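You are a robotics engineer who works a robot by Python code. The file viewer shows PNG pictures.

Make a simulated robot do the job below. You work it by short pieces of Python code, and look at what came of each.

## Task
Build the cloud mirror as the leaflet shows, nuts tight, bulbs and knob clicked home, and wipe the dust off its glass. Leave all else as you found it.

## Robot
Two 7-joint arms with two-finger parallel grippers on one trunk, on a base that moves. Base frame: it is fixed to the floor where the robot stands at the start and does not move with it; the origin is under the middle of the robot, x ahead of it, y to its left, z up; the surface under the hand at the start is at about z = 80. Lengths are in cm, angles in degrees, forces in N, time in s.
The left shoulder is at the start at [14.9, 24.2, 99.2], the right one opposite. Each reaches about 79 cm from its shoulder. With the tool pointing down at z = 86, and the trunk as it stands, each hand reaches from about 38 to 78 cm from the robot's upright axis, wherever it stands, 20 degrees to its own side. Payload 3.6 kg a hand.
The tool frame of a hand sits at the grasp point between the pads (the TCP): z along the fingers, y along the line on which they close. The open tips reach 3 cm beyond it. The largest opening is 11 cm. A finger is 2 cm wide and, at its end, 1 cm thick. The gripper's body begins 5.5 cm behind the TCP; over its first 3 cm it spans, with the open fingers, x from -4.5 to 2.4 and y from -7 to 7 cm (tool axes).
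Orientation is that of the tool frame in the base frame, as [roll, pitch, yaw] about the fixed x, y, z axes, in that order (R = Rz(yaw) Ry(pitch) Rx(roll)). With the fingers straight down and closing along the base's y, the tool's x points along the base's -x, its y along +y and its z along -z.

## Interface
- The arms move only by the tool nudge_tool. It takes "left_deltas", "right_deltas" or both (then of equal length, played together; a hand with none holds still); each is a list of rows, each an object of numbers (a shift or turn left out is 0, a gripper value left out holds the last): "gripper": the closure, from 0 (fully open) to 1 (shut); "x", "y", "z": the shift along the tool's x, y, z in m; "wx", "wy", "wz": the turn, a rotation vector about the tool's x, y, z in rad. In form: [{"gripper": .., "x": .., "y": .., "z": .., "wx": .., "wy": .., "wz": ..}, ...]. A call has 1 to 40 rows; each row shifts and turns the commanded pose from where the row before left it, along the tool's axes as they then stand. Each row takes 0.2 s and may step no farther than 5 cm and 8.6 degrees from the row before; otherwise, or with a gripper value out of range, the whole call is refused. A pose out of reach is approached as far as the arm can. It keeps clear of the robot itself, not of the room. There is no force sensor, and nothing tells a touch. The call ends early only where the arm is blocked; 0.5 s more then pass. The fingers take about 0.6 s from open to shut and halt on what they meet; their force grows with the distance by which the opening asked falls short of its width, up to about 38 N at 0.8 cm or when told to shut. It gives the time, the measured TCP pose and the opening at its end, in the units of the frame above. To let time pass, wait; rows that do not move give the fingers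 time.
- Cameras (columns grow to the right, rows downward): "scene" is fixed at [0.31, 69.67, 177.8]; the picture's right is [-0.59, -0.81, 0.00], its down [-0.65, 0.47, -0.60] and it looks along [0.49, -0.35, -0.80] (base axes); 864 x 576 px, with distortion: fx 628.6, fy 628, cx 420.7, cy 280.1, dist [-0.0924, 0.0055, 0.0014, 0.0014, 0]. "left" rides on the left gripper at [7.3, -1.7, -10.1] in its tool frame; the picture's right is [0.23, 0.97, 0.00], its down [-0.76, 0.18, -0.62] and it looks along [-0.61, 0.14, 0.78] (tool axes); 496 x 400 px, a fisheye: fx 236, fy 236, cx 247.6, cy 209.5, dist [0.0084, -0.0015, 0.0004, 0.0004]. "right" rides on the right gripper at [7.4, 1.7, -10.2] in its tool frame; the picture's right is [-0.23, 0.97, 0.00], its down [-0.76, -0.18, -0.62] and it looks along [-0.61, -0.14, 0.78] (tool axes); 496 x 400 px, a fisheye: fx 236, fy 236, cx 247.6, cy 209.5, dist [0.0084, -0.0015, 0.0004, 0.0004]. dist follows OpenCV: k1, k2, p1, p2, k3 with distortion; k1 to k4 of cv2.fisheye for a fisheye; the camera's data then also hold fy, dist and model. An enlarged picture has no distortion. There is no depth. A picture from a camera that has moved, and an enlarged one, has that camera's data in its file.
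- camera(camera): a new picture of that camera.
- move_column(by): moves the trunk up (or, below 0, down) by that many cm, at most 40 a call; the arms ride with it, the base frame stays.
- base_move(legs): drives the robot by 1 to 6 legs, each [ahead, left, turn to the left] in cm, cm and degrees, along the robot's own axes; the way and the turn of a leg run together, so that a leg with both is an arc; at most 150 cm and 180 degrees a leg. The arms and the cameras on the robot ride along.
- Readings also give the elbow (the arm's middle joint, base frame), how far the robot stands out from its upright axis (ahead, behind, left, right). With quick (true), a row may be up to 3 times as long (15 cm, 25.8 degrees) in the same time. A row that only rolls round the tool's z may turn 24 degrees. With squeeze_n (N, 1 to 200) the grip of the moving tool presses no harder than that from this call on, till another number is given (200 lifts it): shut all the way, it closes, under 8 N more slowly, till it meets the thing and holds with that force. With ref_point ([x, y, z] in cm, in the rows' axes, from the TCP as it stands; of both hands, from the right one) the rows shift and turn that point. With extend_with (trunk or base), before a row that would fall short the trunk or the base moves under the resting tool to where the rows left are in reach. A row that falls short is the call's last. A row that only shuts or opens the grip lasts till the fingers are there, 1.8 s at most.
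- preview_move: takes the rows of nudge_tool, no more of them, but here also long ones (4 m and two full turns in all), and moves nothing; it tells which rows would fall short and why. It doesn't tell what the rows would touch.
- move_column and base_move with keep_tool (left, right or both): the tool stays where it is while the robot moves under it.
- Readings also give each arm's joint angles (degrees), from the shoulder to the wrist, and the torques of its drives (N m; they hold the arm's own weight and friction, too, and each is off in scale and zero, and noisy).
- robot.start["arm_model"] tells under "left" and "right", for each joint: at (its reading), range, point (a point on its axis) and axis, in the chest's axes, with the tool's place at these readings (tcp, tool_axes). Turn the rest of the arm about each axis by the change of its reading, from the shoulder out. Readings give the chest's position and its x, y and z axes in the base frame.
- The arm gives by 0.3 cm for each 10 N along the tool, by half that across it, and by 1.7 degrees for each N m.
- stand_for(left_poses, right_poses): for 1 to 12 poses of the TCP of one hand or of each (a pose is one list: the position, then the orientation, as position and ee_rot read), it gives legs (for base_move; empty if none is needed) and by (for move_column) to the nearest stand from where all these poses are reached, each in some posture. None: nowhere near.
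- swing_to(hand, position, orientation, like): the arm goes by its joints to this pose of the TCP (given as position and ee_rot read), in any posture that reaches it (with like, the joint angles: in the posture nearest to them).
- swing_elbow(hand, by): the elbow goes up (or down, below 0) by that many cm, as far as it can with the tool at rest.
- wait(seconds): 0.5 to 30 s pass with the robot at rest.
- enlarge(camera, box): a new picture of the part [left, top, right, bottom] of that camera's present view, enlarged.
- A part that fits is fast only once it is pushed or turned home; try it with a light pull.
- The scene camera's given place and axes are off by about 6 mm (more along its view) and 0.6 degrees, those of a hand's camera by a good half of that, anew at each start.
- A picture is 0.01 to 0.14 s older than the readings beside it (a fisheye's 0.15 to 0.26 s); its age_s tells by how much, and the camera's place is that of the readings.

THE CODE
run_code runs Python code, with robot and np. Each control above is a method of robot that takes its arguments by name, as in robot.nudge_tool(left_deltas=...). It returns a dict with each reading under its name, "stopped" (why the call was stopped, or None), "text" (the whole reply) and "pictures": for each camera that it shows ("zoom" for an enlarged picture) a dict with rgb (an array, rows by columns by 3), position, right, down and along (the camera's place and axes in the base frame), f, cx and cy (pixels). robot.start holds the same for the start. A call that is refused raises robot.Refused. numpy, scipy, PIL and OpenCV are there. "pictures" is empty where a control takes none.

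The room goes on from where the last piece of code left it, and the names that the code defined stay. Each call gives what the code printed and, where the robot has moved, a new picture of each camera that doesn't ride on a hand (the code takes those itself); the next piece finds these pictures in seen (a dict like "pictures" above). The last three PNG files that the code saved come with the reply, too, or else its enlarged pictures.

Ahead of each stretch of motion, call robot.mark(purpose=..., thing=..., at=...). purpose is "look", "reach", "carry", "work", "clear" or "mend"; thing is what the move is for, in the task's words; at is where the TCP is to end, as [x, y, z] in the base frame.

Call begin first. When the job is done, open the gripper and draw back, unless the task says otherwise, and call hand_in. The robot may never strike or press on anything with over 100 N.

Request:
begin()

```text
The code runs in /workdir/runs/start0.
clock: 0.0
left_position: [54.37, 17.09, 102.58]
left_ee_rot: [179.9, 0.1, -179.9]
left_grip_width: 10.99
left_joint angles: [149.8, 34.1, -102.8, 92.0, 163.9, -122.1, 98.8]
left_joint torques: [14.78, -2.41, 5.41, -1.59, 0.4, -0.25, 0.02]
left_elbow: [36.65, 39.32, 115.62]
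right_position: [43.12, -23.54, 97.71]
right_ee_rot: [-180.0, 0.0, -179.9]
right_grip_width: 11.0
right_joint angles: [133.6, 57.0, -78.8, 124.6, -112.8, 135.8, -157.9]
right_joint torques: [9.33, -2.71, 5.27, -2.5, -0.06, 0.05, 0.03]
right_elbow: [32.57, -48.91, 107.09]
trunk travel left (down, up): [-11.3, 65.0]
robot x, y, heading: [-0.1, 0.03, 0.2]
stands out: [59.8, 27.0, 46.4, 55.4]
chest position: [13.05, 0.07, 99.9]
chest axes: [[0.9322, 0.0, -0.362], [0.0, 1.0, 0.0], [0.362, 0.0, 0.9322]]
at 0 s; pictures: scene
```

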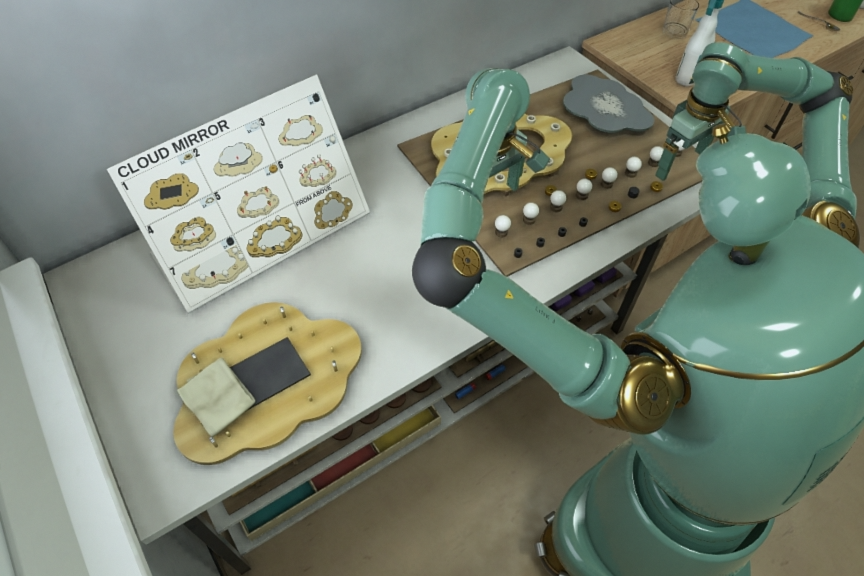

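```python
from PIL import Image
import json
def sv(p,name,scale=1):
    im=Image.fromarray(np.asarray(p['rgb']).astype('uint8'))
    if scale!=1: im=im.resize((int(im.width*scale),int(im.height*scale)),Image.LANCZOS)
    im.save(name)
r=robot.enlarge(camera='scene',box=[100,65,380,320]); sv(r['pictures']['zoom'],'a.png'); print(r['pictures']['zoom']['rgb'].shape)
r=robot.enlarge(camera='scene',box=[160,285,380,475]); sv(r['pictures']['zoom'],'b.png')
r=robot.enlarge(camera='scene',box=[390,60,720,285]); sv(r['pictures']['zoom'],'c.png')
print({k:v for k,v in r['pictures']['zoom'].items() if k!='rgb'})
print(robot.start.keys()); print(robot.start['arm_model'])
```

```text
(576, 864, 3)
{'position': array([  0.31,  69.67, 177.8 ]), 'right': array([-0.5904, -0.8071,  0.    ]), 'down': array([-0.6451,  0.4718, -0.601 ]), 'along': array([ 0.4851, -0.3548, -0.7992]), 'f': 1553.1, 'cx': 88.4, 'cy': 563.9, 'age_s': 0.038}
dict_keys(['stopped', 'text', 'clock', 'left_position', 'left_ee_rot', 'left_grip_width', 'left_joint angles', 'left_joint torques', 'left_elbow', 'right_position', 'right_ee_rot', 'right_grip_width', 'right_joint angles', 'right_joint torques', 'right_elbow', 'trunk travel left (down, up)', 'robot x, y, heading', 'stands out', 'chest position', 'chest axes', 'pictures', 'arm_model'])
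{'left': {'at': [149.77, 34.1, -102.8, 91.97, 163.86, -122.07, 98.84], 'range': [[-66.0, 170.0], [-23.0, 147.0], [-147.0, 147.0], [2.0, 144.0], [-164.0, 164.0], [-164.0, 164.0], [-172.0, 172.0]], 'point': [[1.92, 17.37, 0.01], [1.92, 24.18, 0.01], [5.82, 29.42, 6.71], [16.27, 39.31, 23.39], [21.7, 33.25, 28.61], [30.55, 17.07, 35.2], [32.55, 17.07, 30.08]], 'axis': [[0.0, -1.0, 0.0], [-0.8644, 0.0, 0.5029], [-0.4164, -0.5607, -0.7157], [0.7804, 0.1835, -0.5978], [-0.4519, 0.8263, -0.3363], [-0.9792, 0.1325, 0.1539], [-0.3644, 0.0008, 0.9313]], 'slides': [False, False, False, False, False, False, False], 'tcp': [37.47, 17.06, 17.5], 'tool_axes': [[-0.9313, -0.0012, -0.3644], [-0.0008, 1.0, -0.0011], [0.3644, -0.0008, -0.9313]]}, 'right': {'at': [133.63, 56.97, -78.83, 124.59, -112.84, 135.85, -157.88], 'range': [[-66.0, 170.0], [-23.0, 147.0], [-147.0, 147.0], [2.0, 144.0], [-164.0, 164.0], [-164.0, 164.0], [-172.0, 172.0]], 'point': [[1.92, -17.36, 0.01], [1.92, -24.17, 0.01], [5.61, -32.01, 3.53], [15.57, -48.76, 13.82], [18.71, -41.45, 19.3], [21.76, -23.5, 26.53], [23.75, -23.5, 21.4]], 'axis': [[0.0, -1.0, 0.0], [0.6905, 0.0, -0.7233], [0.3943, -0.8383, 0.3764], [-0.7949, -0.1056, 0.5975], [0.1558, 0.9162, 0.3692], [-0.1228, 0.8022, -0.5843], [0.3619, -0.0001, -0.9322]], 'slides': [False, False, False, False, False, False, False], 'tcp': [28.64, -23.5, 8.81], 'tool_axes': [[-0.9322, 0.0001, -0.3619], [0.0001, 1.0, 0.0], [0.3619, -0.0001, -0.9322]]}}
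at 0 s; pictures: a.png, b.png, c.png
```

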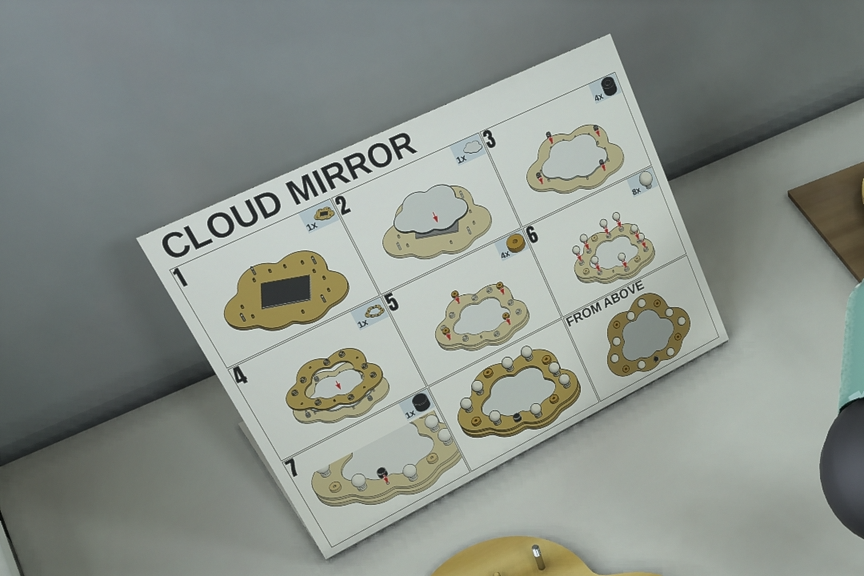

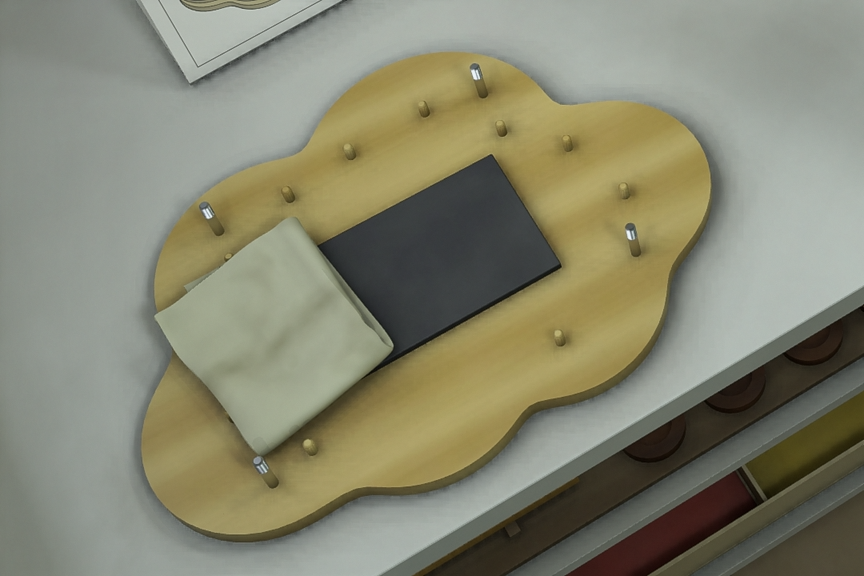

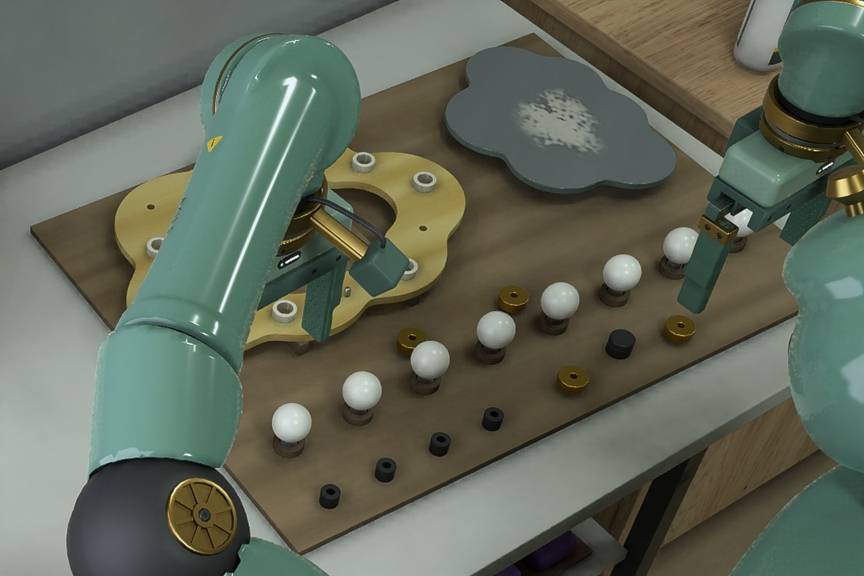

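```python
def zoom(box,name,cam='scene'):
    r=robot.enlarge(camera=cam,box=box); p=r['pictures']['zoom']; sv(p,name); return p
zoom([115,125,265,225],'a.png')
zoom([225,85,375,185],'b.png')
zoom([140,185,290,300],'c.png')
```

```text
at 0 s; pictures: a.png, b.png, c.png
```

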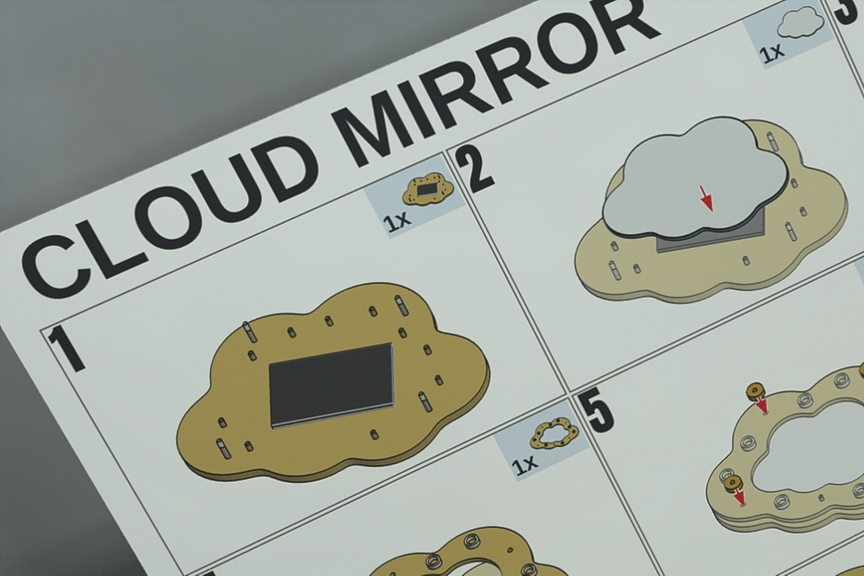

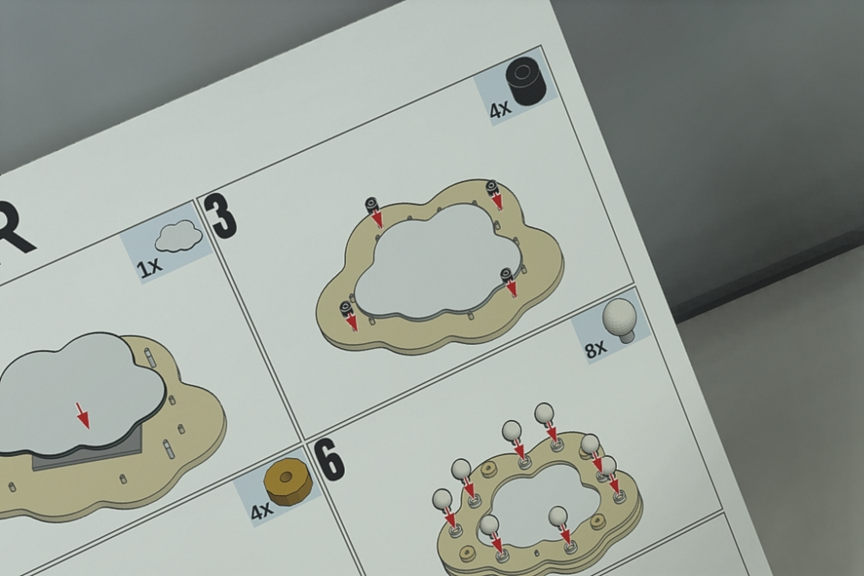

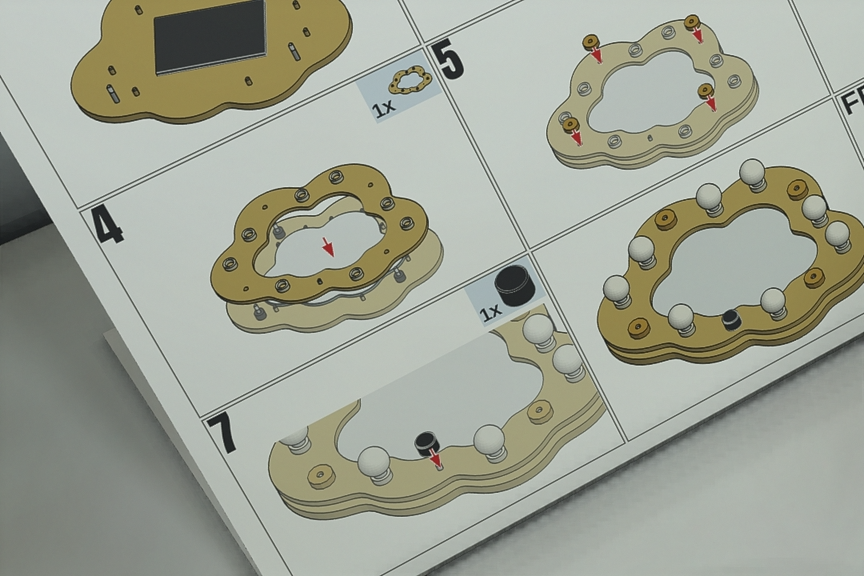

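```python
zoom([230,150,374,260],'a.png')
L0=robot.camera(camera='left')['pictures']['left']; sv(L0,'b.png',2)
R0=robot.camera(camera='right')['pictures']['right']; sv(R0,'c.png',2)
print({k:v for k,v in L0.items() if k!='rgb'})
print({k:v for k,v in robot.start['pictures']['scene'].items() if k!='rgb'})
```

```text
{'position': array([ 47.23,  15.34, 112.46]), 'right': array([-0.2282,  0.9736, -0.001 ]), 'down': array([0.7612, 0.179 , 0.6233]), 'along': array([ 0.607 ,  0.1415, -0.782 ]), 'f': 236.0, 'cx': 247.6, 'cy': 209.5, 'fy': 236.0, 'dist': array([ 0.0084, -0.0015,  0.0004,  0.0004]), 'model': 'fisheye', 'age_s': 0.204}
{'position': array([  0.31,  69.67, 177.8 ]), 'right': array([-0.5904, -0.8071,  0.    ]), 'down': array([-0.6451,  0.4718, -0.601 ]), 'along': array([ 0.4851, -0.3548, -0.7992]), 'f': 628.6, 'cx': 420.7, 'cy': 280.1, 'fy': 628.0, 'dist': array([-0.0924,  0.0055,  0.0014,  0.0014,  0.    ]), 'model': 'radial', 'age_s': 0.038}
at 0 s; pictures: a.png, b.png, c.png
```

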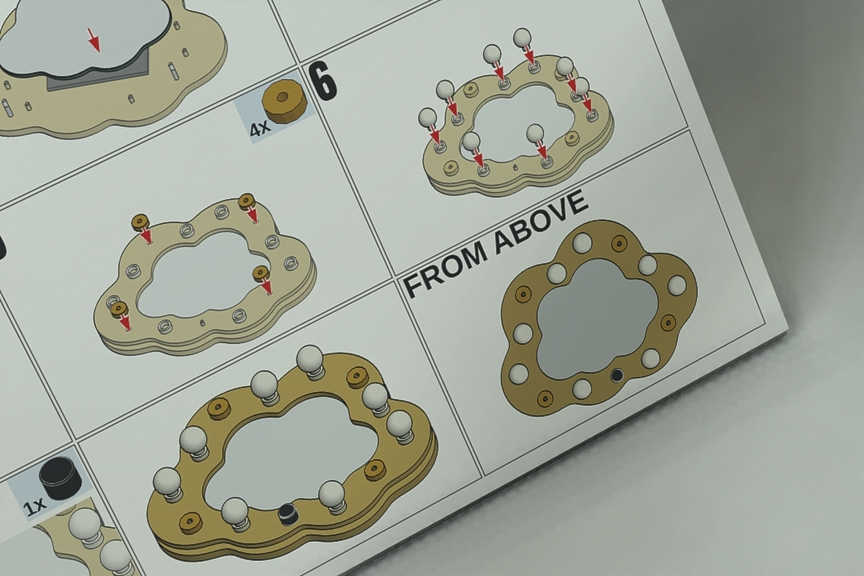

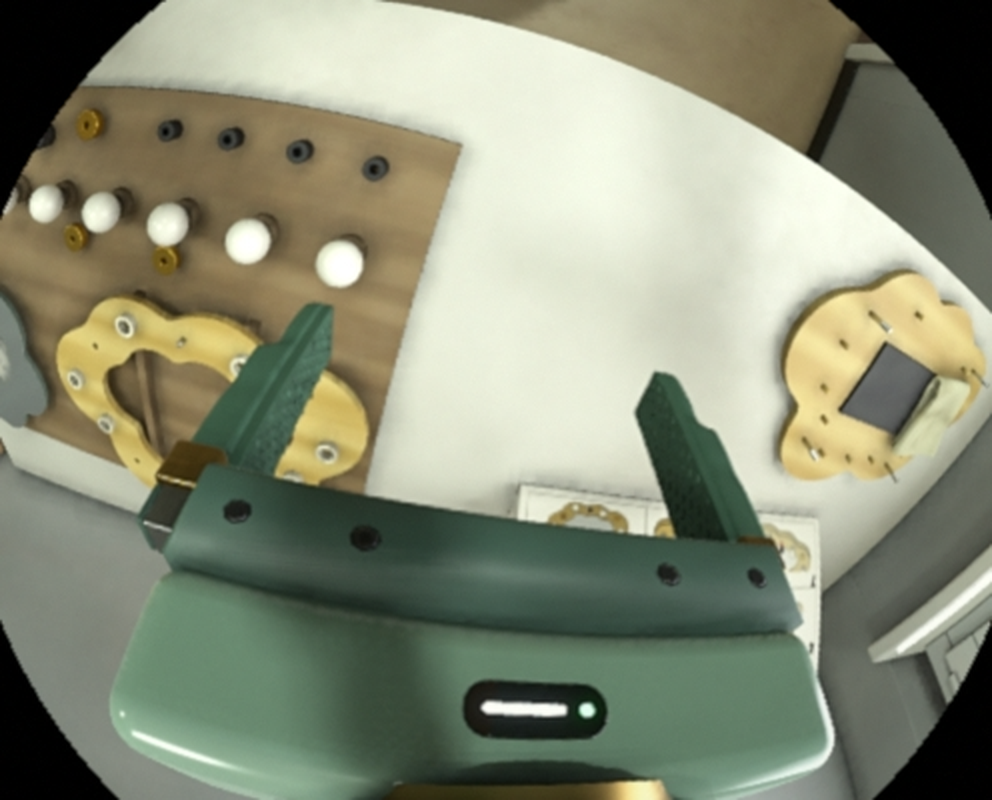

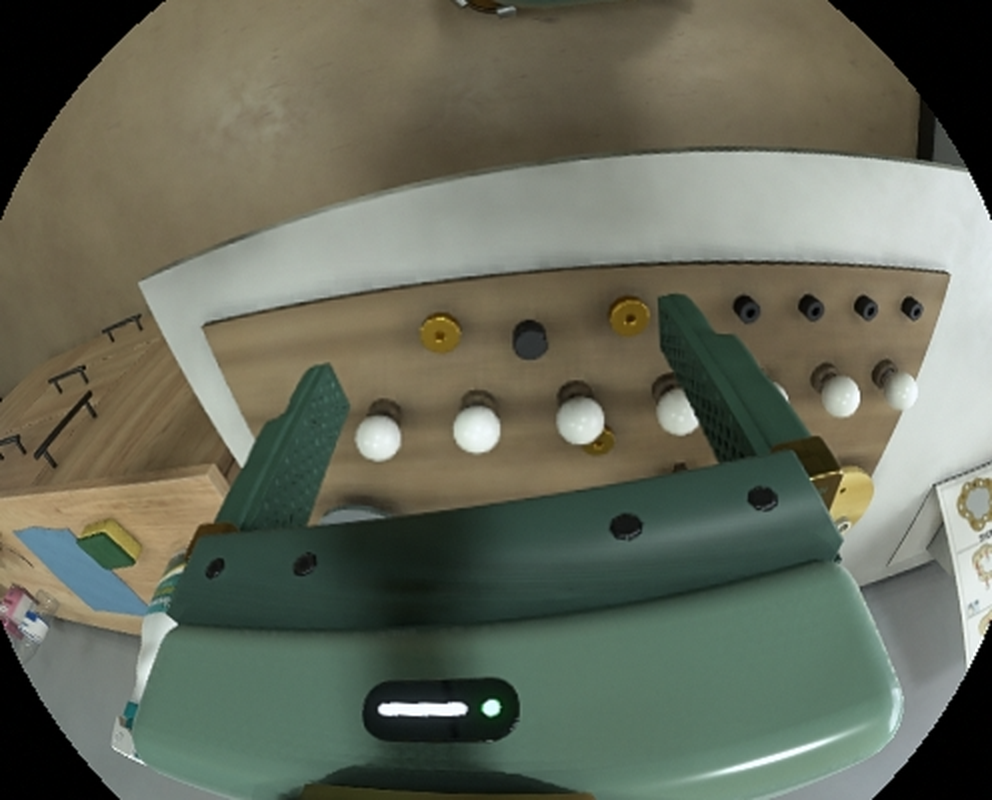

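```python
import cv2
from scipy.spatial.transform import Rotation as Rot
from scipy.optimize import least_squares
np.set_printoptions(precision=2,suppress=True,linewidth=160)
def Rc(p): return np.array([p['right'],p['down'],p['along']],float)
def Kc(p): return np.array([[p['f'],0,p['cx']],[0,p.get('fy',p['f']),p['cy']],[0,0,1.]])
def rays(p,uv):
    uv=np.array(uv,float).reshape(-1,2)
    m=p.get('model')
    x=(uv[:,0]-p['cx'])/p['f']; y=(uv[:,1]-p['cy'])/p.get('fy',p['f'])
    if m=='fisheye':
        k=p['dist']; td=np.hypot(x,y)+1e-12; t=td.copy()
        for i in range(10): t=td/(1+k[0]*t**2+k[1]*t**4+k[2]*t**6+k[3]*t**8)
        d=np.c_[x/td*np.sin(t),y/td*np.sin(t),np.cos(t)]
    elif m=='radial':
        n=cv2.undistortPointsIter(uv.reshape(-1,1,2),Kc(p),np.array(p['dist'],float),None,None,(3,50,1e-9)).reshape(-1,2)
        d=np.c_[n,np.ones(len(n))]
    else: d=np.c_[x,y,np.ones(len(x))]
    d=d@np.linalg.inv(Rc(p)).T
    return d/np.linalg.norm(d,axis=1)[:,None]
def hit(p,uv,z):
    d=rays(p,uv); o=np.array(p['position'],float)
    X=o+d*((z-o[2])/d[:,2])[:,None]
    return X[0] if np.ndim(uv)==1 else X
def proj(p,X):
    one=np.ndim(X)==1
    X=np.array(X,float).reshape(-1,3); c=(X-p['position'])@Rc(p).T
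    m=p.get('model')
    if m=='fisheye':
        k=p['dist']; r=np.hypot(c[:,0],c[:,1])+1e-12; t=np.arctan2(r,c[:,2]); td=t*(1+k[0]*t**2+k[1]*t**4+k[2]*t**6+k[3]*t**8)
        x=c[:,0]/r*td; y=c[:,1]/r*td
    else:
        x=c[:,0]/c[:,2]; y=c[:,1]/c[:,2]
        if m=='radial':
            k1,k2,p1,p2,k3=p['dist']; r2=x*x+y*y; f=1+k1*r2+k2*r2**2+k3*r2**3
            x,y=x*f+2*p1*x*y+p2*(r2+2*x*x), y*f+p1*(r2+2*y*y)+2*p2*x*y
    uv=np.c_[p['cx']+p['f']*x,p['cy']+p.get('fy',p['f'])*y]
    return uv[0] if one else uv
def tri(obs):
    A=np.zeros((3,3)); b=np.zeros(3); L=[]
    for p,uv in obs:
        d=rays(p,uv)[0]; M=np.eye(3)-np.outer(d,d); A+=M; b+=M@p['position']; L.append((M,p['position']))
    X=np.linalg.solve(A,b)
    return X,[round(float(np.linalg.norm(M@(X-o))),2) for M,o in L]
def ortho(p,x0,x1,y0,y1,z,ppc=20,name=None,grid=True):
    # picture up=+x, left=+y
    W=int((y1-y0)*ppc); H=int((x1-x0)*ppc)
    yy=y1-(np.arange(W))/ppc; xx=x1-(np.arange(H))/ppc
    Y,X=np.meshgrid(yy,xx); uv=proj(p,np.c_[X.ravel(),Y.ravel(),np.full(X.size,z)])
    im=cv2.remap(np.asarray(p['rgb']).astype('uint8'),uv[:,0].reshape(H,W).astype('f4'),uv[:,1].reshape(H,W).astype('f4'),cv2.INTER_CUBIC)
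    im=np.ascontiguousarray(im)
    if grid:
        st=5 if (x1-x0)>15 else 1
        for gx in range(int(np.ceil(x0/st))*st,int(x1)+1,st):
            r=int(round((x1-gx)*ppc)); cv2.putText(im,str(gx),(2,r),0,0.4,(255,0,0),1)
            for gy in range(int(np.ceil(y0/st))*st,int(y1)+1,st):
                c=int(round((y1-gy)*ppc)); cv2.drawMarker(im,(c,r),(255,0,0),cv2.MARKER_CROSS,5,1)
        for gy in range(int(np.ceil(y0/st))*st,int(y1)+1,st):
            cv2.putText(im,str(gy),(int(round((y1-gy)*ppc)),12),0,0.4,(255,0,0),1)
    if name: Image.fromarray(im).save(name)
    return im
S0=robot.start['pictures']['scene']
ZA=zoom([470,170,614,280],'a.png')
ZB=zoom([560,130,704,230],'b.png')
ZC=zoom([540,60,684,156],'c.png')
for u in [(509,276),(399,145),(597,69),(143,543),(42,273),(570,46)]: print(u,hit(S0,u,80))
```

```text
(509, 276) [50.27 11.69 80.  ]
(399, 145) [94.59  7.   80.  ]
(597, 69) [ 88.94 -53.46  80.  ]
(143, 543) [44.25 89.99 80.  ]
(42, 273) [106.87  87.56  80.  ]
(570, 46) [101.01 -55.33  80.  ]
at 0 s; pictures: a.png, b.png, c.png
```

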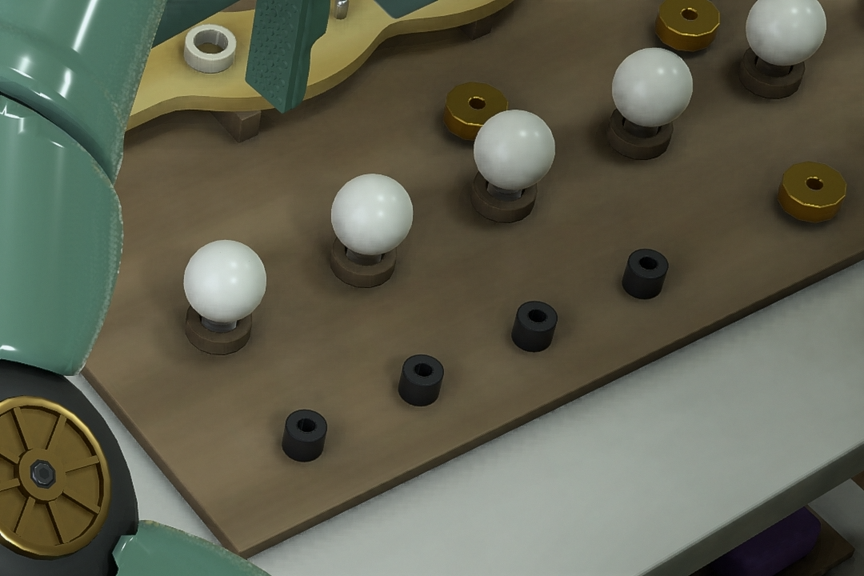

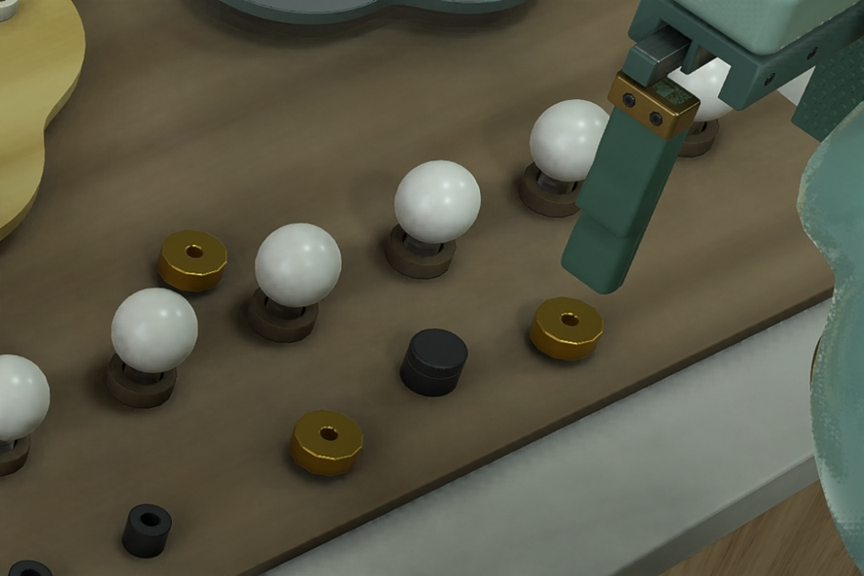

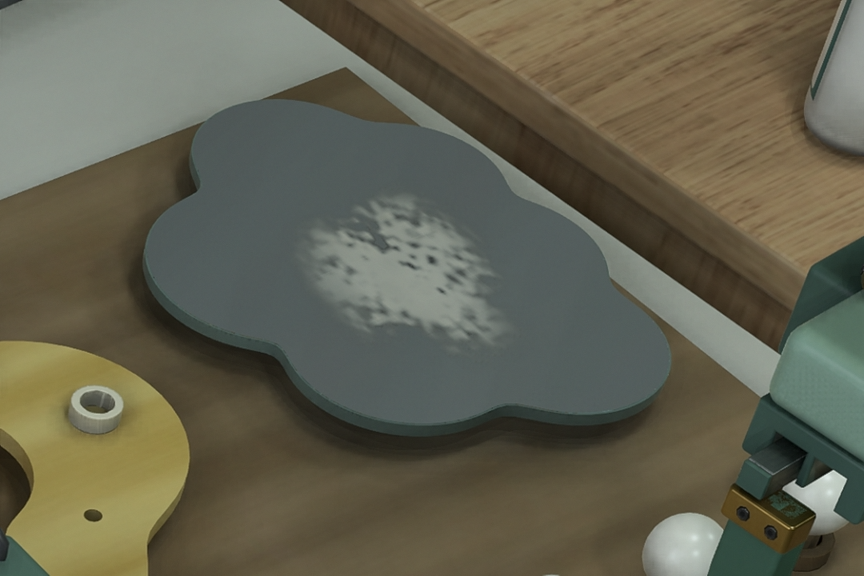

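```python
ZL1=zoom([0,130,130,240],'a.png','left')
ZL2=zoom([0,30,240,160],'b.png','left')
ZL3=zoom([380,125,496,250],'c.png','left')
print({k:v for k,v in ZL1.items() if k!='rgb'},ZL1['rgb'].shape)
```

```text
{'position': array([ 47.23,  15.34, 112.46]), 'right': array([-0.23,  0.97, -0.  ]), 'down': array([0.76, 0.18, 0.62]), 'along': array([ 0.61,  0.14, -0.78]), 'f': 385.2, 'cx': 705.7, 'cy': 320.3, 'age_s': 0.204} (496, 496, 3)
at 0 s; pictures: a.png, b.png, c.png
```

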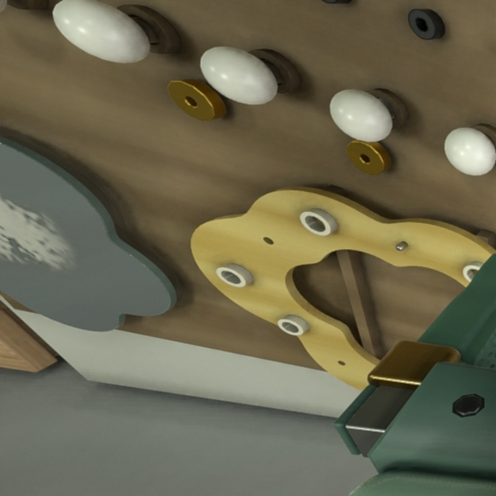

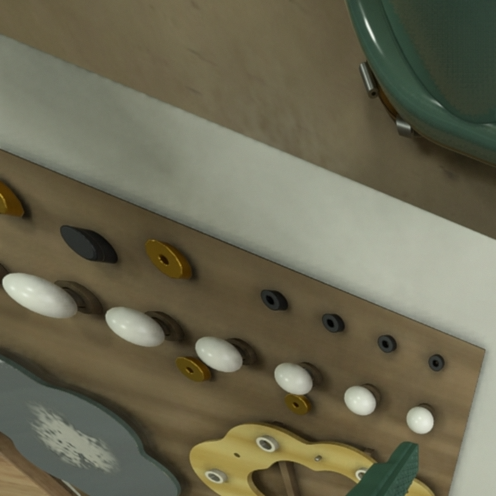

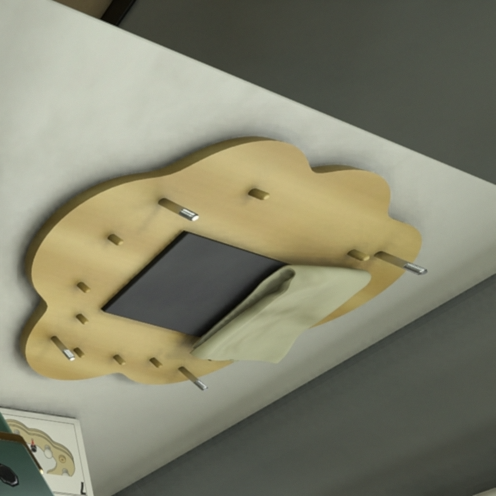

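```python
def zoom2(box,name,cam,s=2):
    p=robot.enlarge(camera=cam,box=box)['pictures']['zoom']; sv(p,name,s); return p
ZR1=zoom2([170,130,330,240],'a.png','right')
ZR2=zoom2([350,120,480,220],'b.png','right')
ZL4=zoom2([60,40,240,160],'c.png','left')
for p in (ZR1,ZR2,ZL4): print(p['f'],p['cx'],p['cy'])
```

```text
676.6 239.7 325.8
431.2 -199.7 367.3
382.2 508.3 518.2
at 0 s; pictures: a.png, b.png, c.png
```

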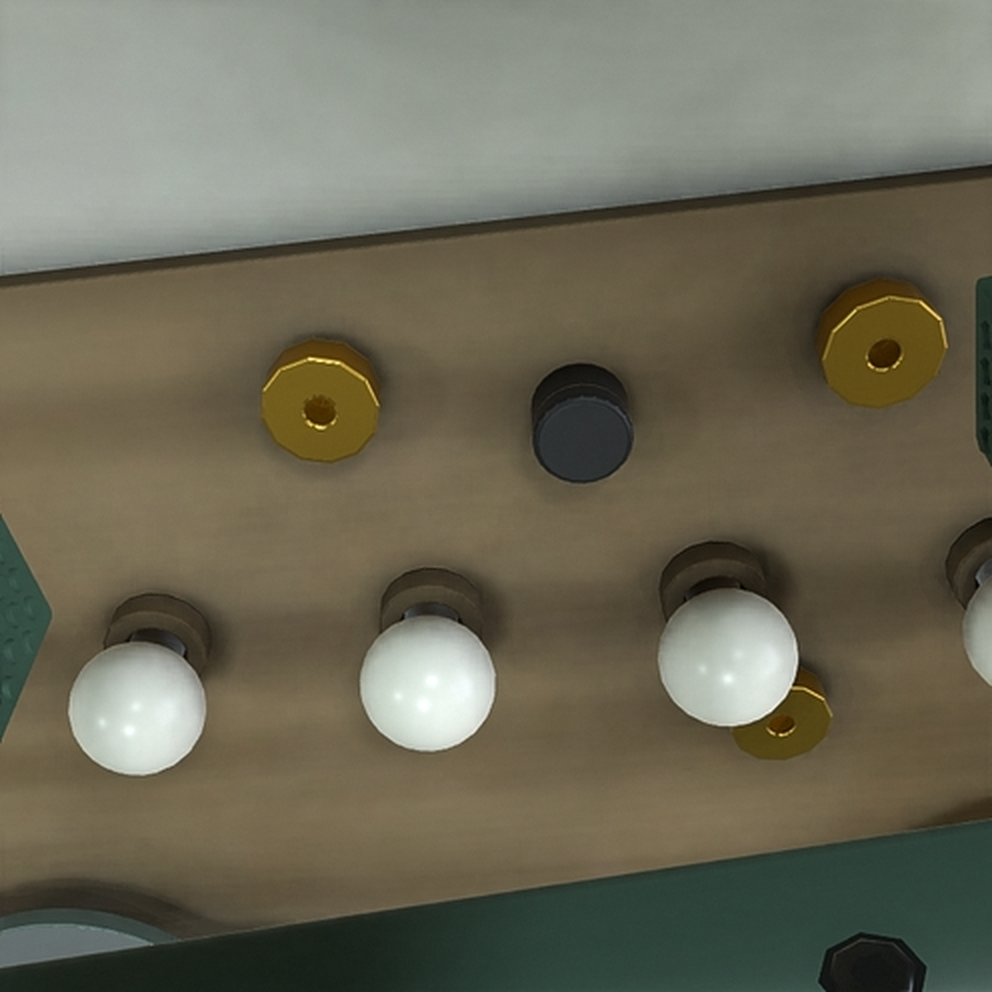

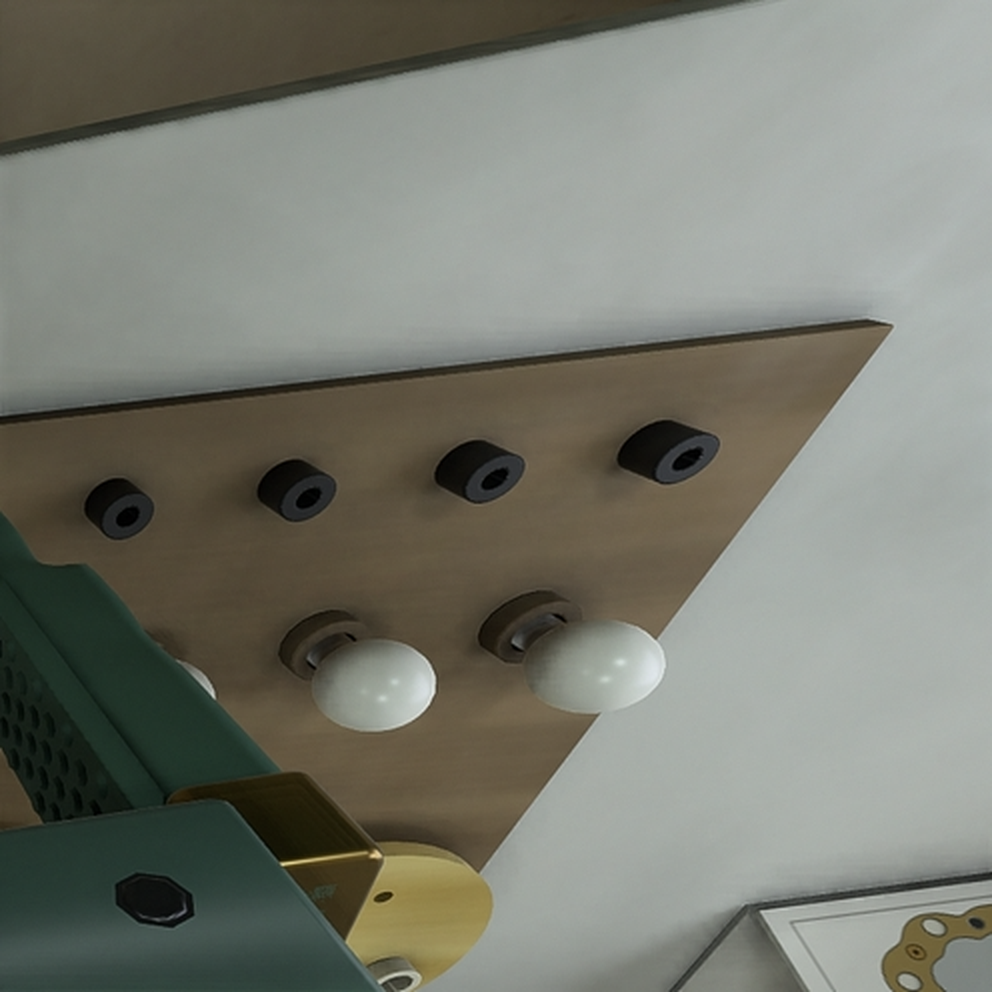

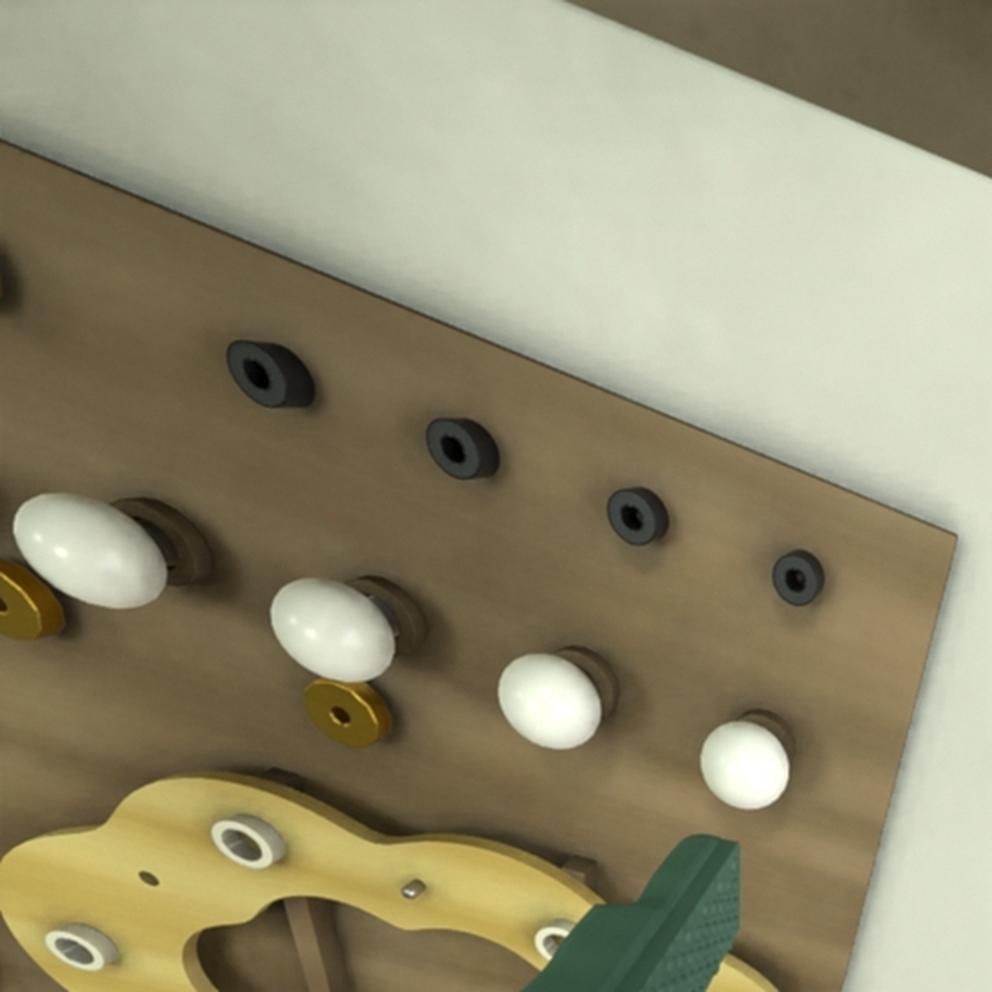

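```python
OBS=[]  # (pic,cam,name,uv)
def add(p,cam,d,s=1):
    for n,uv in d.items():
        OBS.append((p,cam,n,(np.array(uv,float)+0.5)/s-0.5))
COR={'scene':np.zeros(6),'left':np.zeros(6),'right':np.zeros(6)}
def cor(p,cam,c=None):
    c=COR[cam] if c is None else c
    R=Rc(p); U,_,Vt=np.linalg.svd(R); R=U@Vt
    q=dict(p); q['position']=np.array(p['position'])+c[3:]@R
    R2=Rot.from_rotvec(np.radians(c[:3])).as_matrix()@R
    q['right'],q['down'],q['along']=R2
    return q
PT={}
def BA(extra=None,verbose=True,fixed={}):
    names=sorted({o[2] for o in OBS if sum(1 for k in OBS if k[2]==o[2])>1 or o[2] in fixed})
    free=[n for n in names if n not in fixed]
    obs=[o for o in OBS if o[2] in names]
    X0=[tri([(cor(o[0],o[1]),o[3]) for o in obs if o[2]==n])[0] for n in free]
    cams=list(COR)
    x0=np.r_[np.concatenate([COR[c] for c in cams]),np.ravel(X0)]
    pics={id(o[0]):(o[0],o[1]) for o in obs}
    def f(x,raw=False):
        C={c:x[6*i:6*i+6] for i,c in enumerate(cams)}
        P=dict(fixed); P.update({n:x[18+3*i:21+3*i] for i,n in enumerate(free)})
        Q={k:cor(p,c,C[c]) for k,(p,c) in pics.items()}
        r=[];rr=[]
        for p,c,n,uv in obs:
            q=Q[id(p)]; d=rays(q,uv)[0] ; v=P[n]-q['position']; e=np.cross(d,v)
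            dist=np.linalg.norm(v)
            r.append(e/(0.02+dist*(0.0003 if c=='scene' else 0.0015))); rr.append(np.linalg.norm(e))
        if raw: return rr,P,C
        pr=[C['scene']/np.array([.4,.4,.4,.4,.4,.7]),C['left']/np.array([.25,.25,.25,.22,.22,.35]),C['right']/np.array([.25,.25,.25,.22,.22,.35])]
        ex=extra(P) if extra else []
        return np.r_[np.ravel(r),np.ravel(pr),ex]
    s=least_squares(f,x0,loss='soft_l1',f_scale=2)
    rr,P,C=f(s.x,True); COR.update(C); PT.update(P)
    if verbose:
        for c in C: print(c,C[c])
        for n in names: print(n,P[n],[round(e,2) for e,o in zip(rr,obs) if o[2]==n])
add(ZA,'scene',dict(s1=(305,425),s2=(423,370),s3=(537,316),s4=(648,263),b1=(225,281),b2=(372,214),b3=(514,150),b4=(652,87),n1=(477,103),n2=(689,15),n3=(815,183),k1=(210,41),tc=(243,552)))
add(ZB,'scene',dict(s4=(149,519),b4=(154.5,330),b5=(298,265),b6=(437.5,202),n2=(194,251),n3=(329,433),n4=(570,319),kn=(436.5,349)))
add(ZR1,'right',dict(n4=(319.5,410),kn=(583,439),n3=(884,354),b7=(137,707),b6=(428,682),b5=(728,656),n2=(781,724)),2)
add(ZR2,'right',dict(s4=(128,516),s3=(309,496),s2=(496,478),s1=(687,459),tc=(892,326),b1=(593,665),b2=(373,685)),2)
add(ZL4,'left',dict(s4=(256,374),s3=(454,449),s2=(632,516),s1=(795,579),tc=(957,536),b1=(745,764),b2=(550,700),b3=(333,629),b4=(92,550),n1=(341,714),k1=(556,942)),2)
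for n in ['s1','s2','s3','s4','b1','b2','n1','n3','n4','kn']:
    print(n,tri([(o[0],o[3]) for o in OBS if o[2]==n]))
OBS=[o for o in OBS if o[2]!='k1']
BA()
```

```text
s1 (array([52.67,  8.19, 82.31]), [0.62, 0.26, 0.69])
s2 (array([52.06,  2.79, 82.25]), [0.73, 0.23, 0.76])
s3 (array([51.49, -2.66, 82.16]), [0.82, 0.25, 0.81])
s4 (array([50.83, -8.26, 82.39]), [0.58, 0.56, 0.31, 1.08])
b1 (array([58.93,  7.02, 83.97]), [0.66, 0.28, 0.69])
b2 (array([58.24,  0.11, 83.87]), [0.78, 0.24, 0.76])
n1 (array([60.33, -7.18, 84.19]), [0.84, 0.84])
n3 (array([ 49.39, -16.64,  83.35]), [0.14, 0.15, 0.29])
n4 (array([ 47.58, -27.6 ,  84.21]), [0.25, 0.25])
kn (array([ 49.69, -22.74,  83.73]), [0.28, 0.28])
scene [ 0.3   0.36 -0.35 -0.25  0.1   0.11]
left [-0.04  0.08 -0.06 -0.04 -0.07 -0.26]
right [ 0.03 -0.07  0.16  0.02  0.05  0.13]
b1 [59.19  7.36 83.3 ] [np.float64(0.02), np.float64(0.01), np.float64(0.03)]
b2 [58.44  0.4  83.28] [np.float64(0.01), np.float64(0.02), np.float64(0.04)]
b3 [57.64 -6.5  83.31] [np.float64(0.01), np.float64(0.01)]
b4 [ 56.9  -13.49  83.25] [np.float64(0.01), np.float64(0.01), np.float64(0.0)]
b5 [ 56.15 -20.48  83.18] [np.float64(0.0), np.float64(0.01)]
b6 [ 55.38 -27.46  83.13] [np.float64(0.01), np.float64(0.01)]
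kn [ 50.68 -22.81  81.63] [np.float64(0.01), np.float64(0.01)]
n1 [61.21 -8.08 82.1 ] [np.float64(0.02), np.float64(0.04)]
n2 [ 60.06 -19.33  81.54] [np.float64(0.03), np.float64(0.03), np.float64(0.0)]
n3 [ 50.1  -16.31  81.59] [np.float64(0.01), np.float64(0.01), np.float64(0.01)]
n4 [ 48.77 -28.24  81.52] [np.float64(0.01), np.float64(0.01)]
s1 [52.85  8.58 81.61] [np.float64(0.03), np.float64(0.01), np.float64(0.04)]
s2 [52.21  3.12 81.62] [np.float64(0.0), np.float64(0.0), np.float64(0.0)]
s3 [51.62 -2.35 81.57] [np.float64(0.01), np.float64(0.04), np.float64(0.03)]
s4 [51.03 -7.83 81.57] [np.float64(0.01), np.float64(0.02), np.float64(0.02), np.float64(0.05)]
tc [50.39 13.76 80.34] [np.float64(0.06), np.float64(0.06), np.float64(0.06)]
at 0 s; pictures: none, as the robot has not moved
```

```python
ZP1=zoom([235,295,379,391],'a.png')
ZP2=zoom([160,340,304,436],'b.png')
ZP3=zoom([165,380,309,476],'c.png')
```

```text
at 0 s; pictures: a.png, b.png, c.png
```

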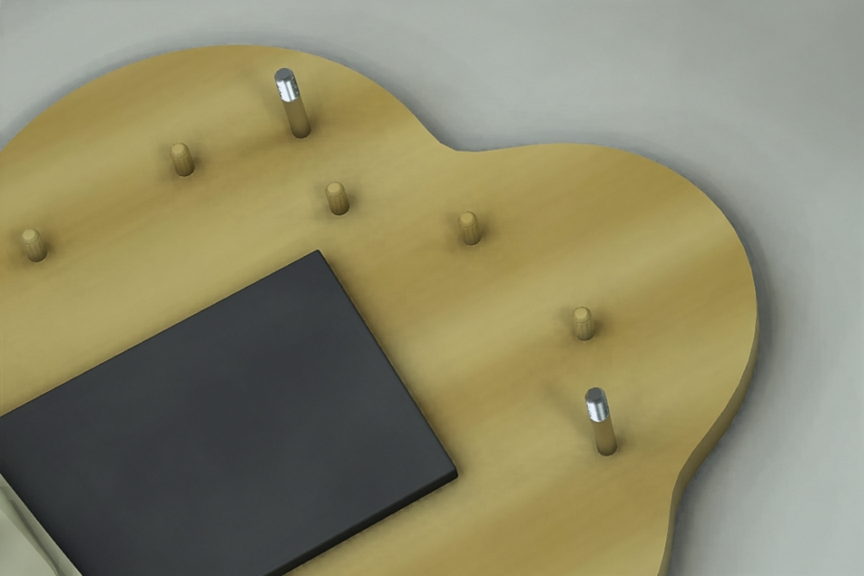

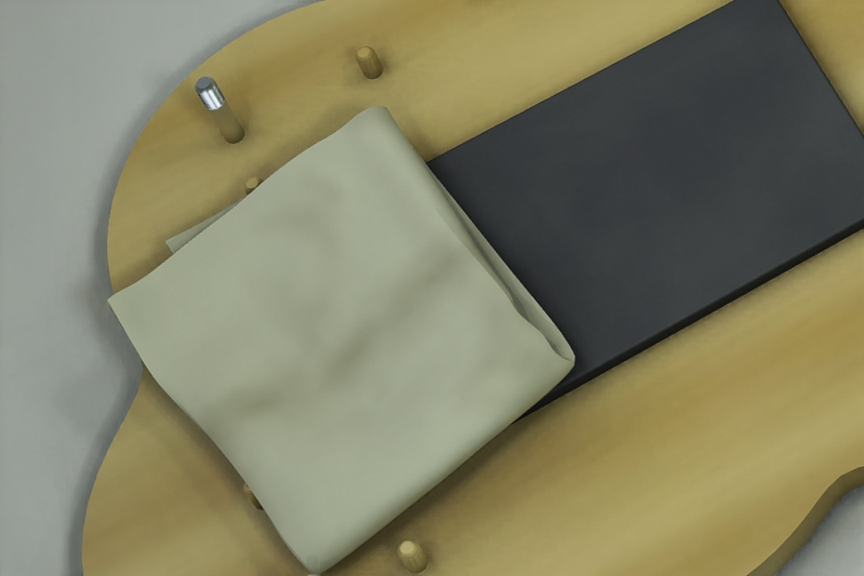

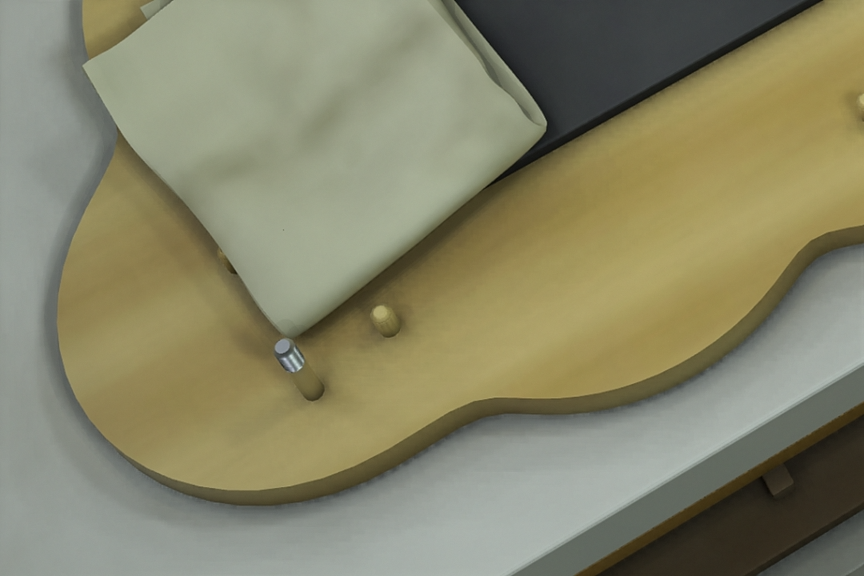

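```python
ZL5=zoom2([385,145,465,245],'a.png','left')
ZL6=zoom2([430,130,496,245],'b.png','left')
ZPall=zoom([160,295,380,470],'c.png')
ortho(cor(ZPall,'scene'),45,85,38,88,81.0,20,'c.png');
```

```text
at 0 s; pictures: a.png, b.png, c.png
```

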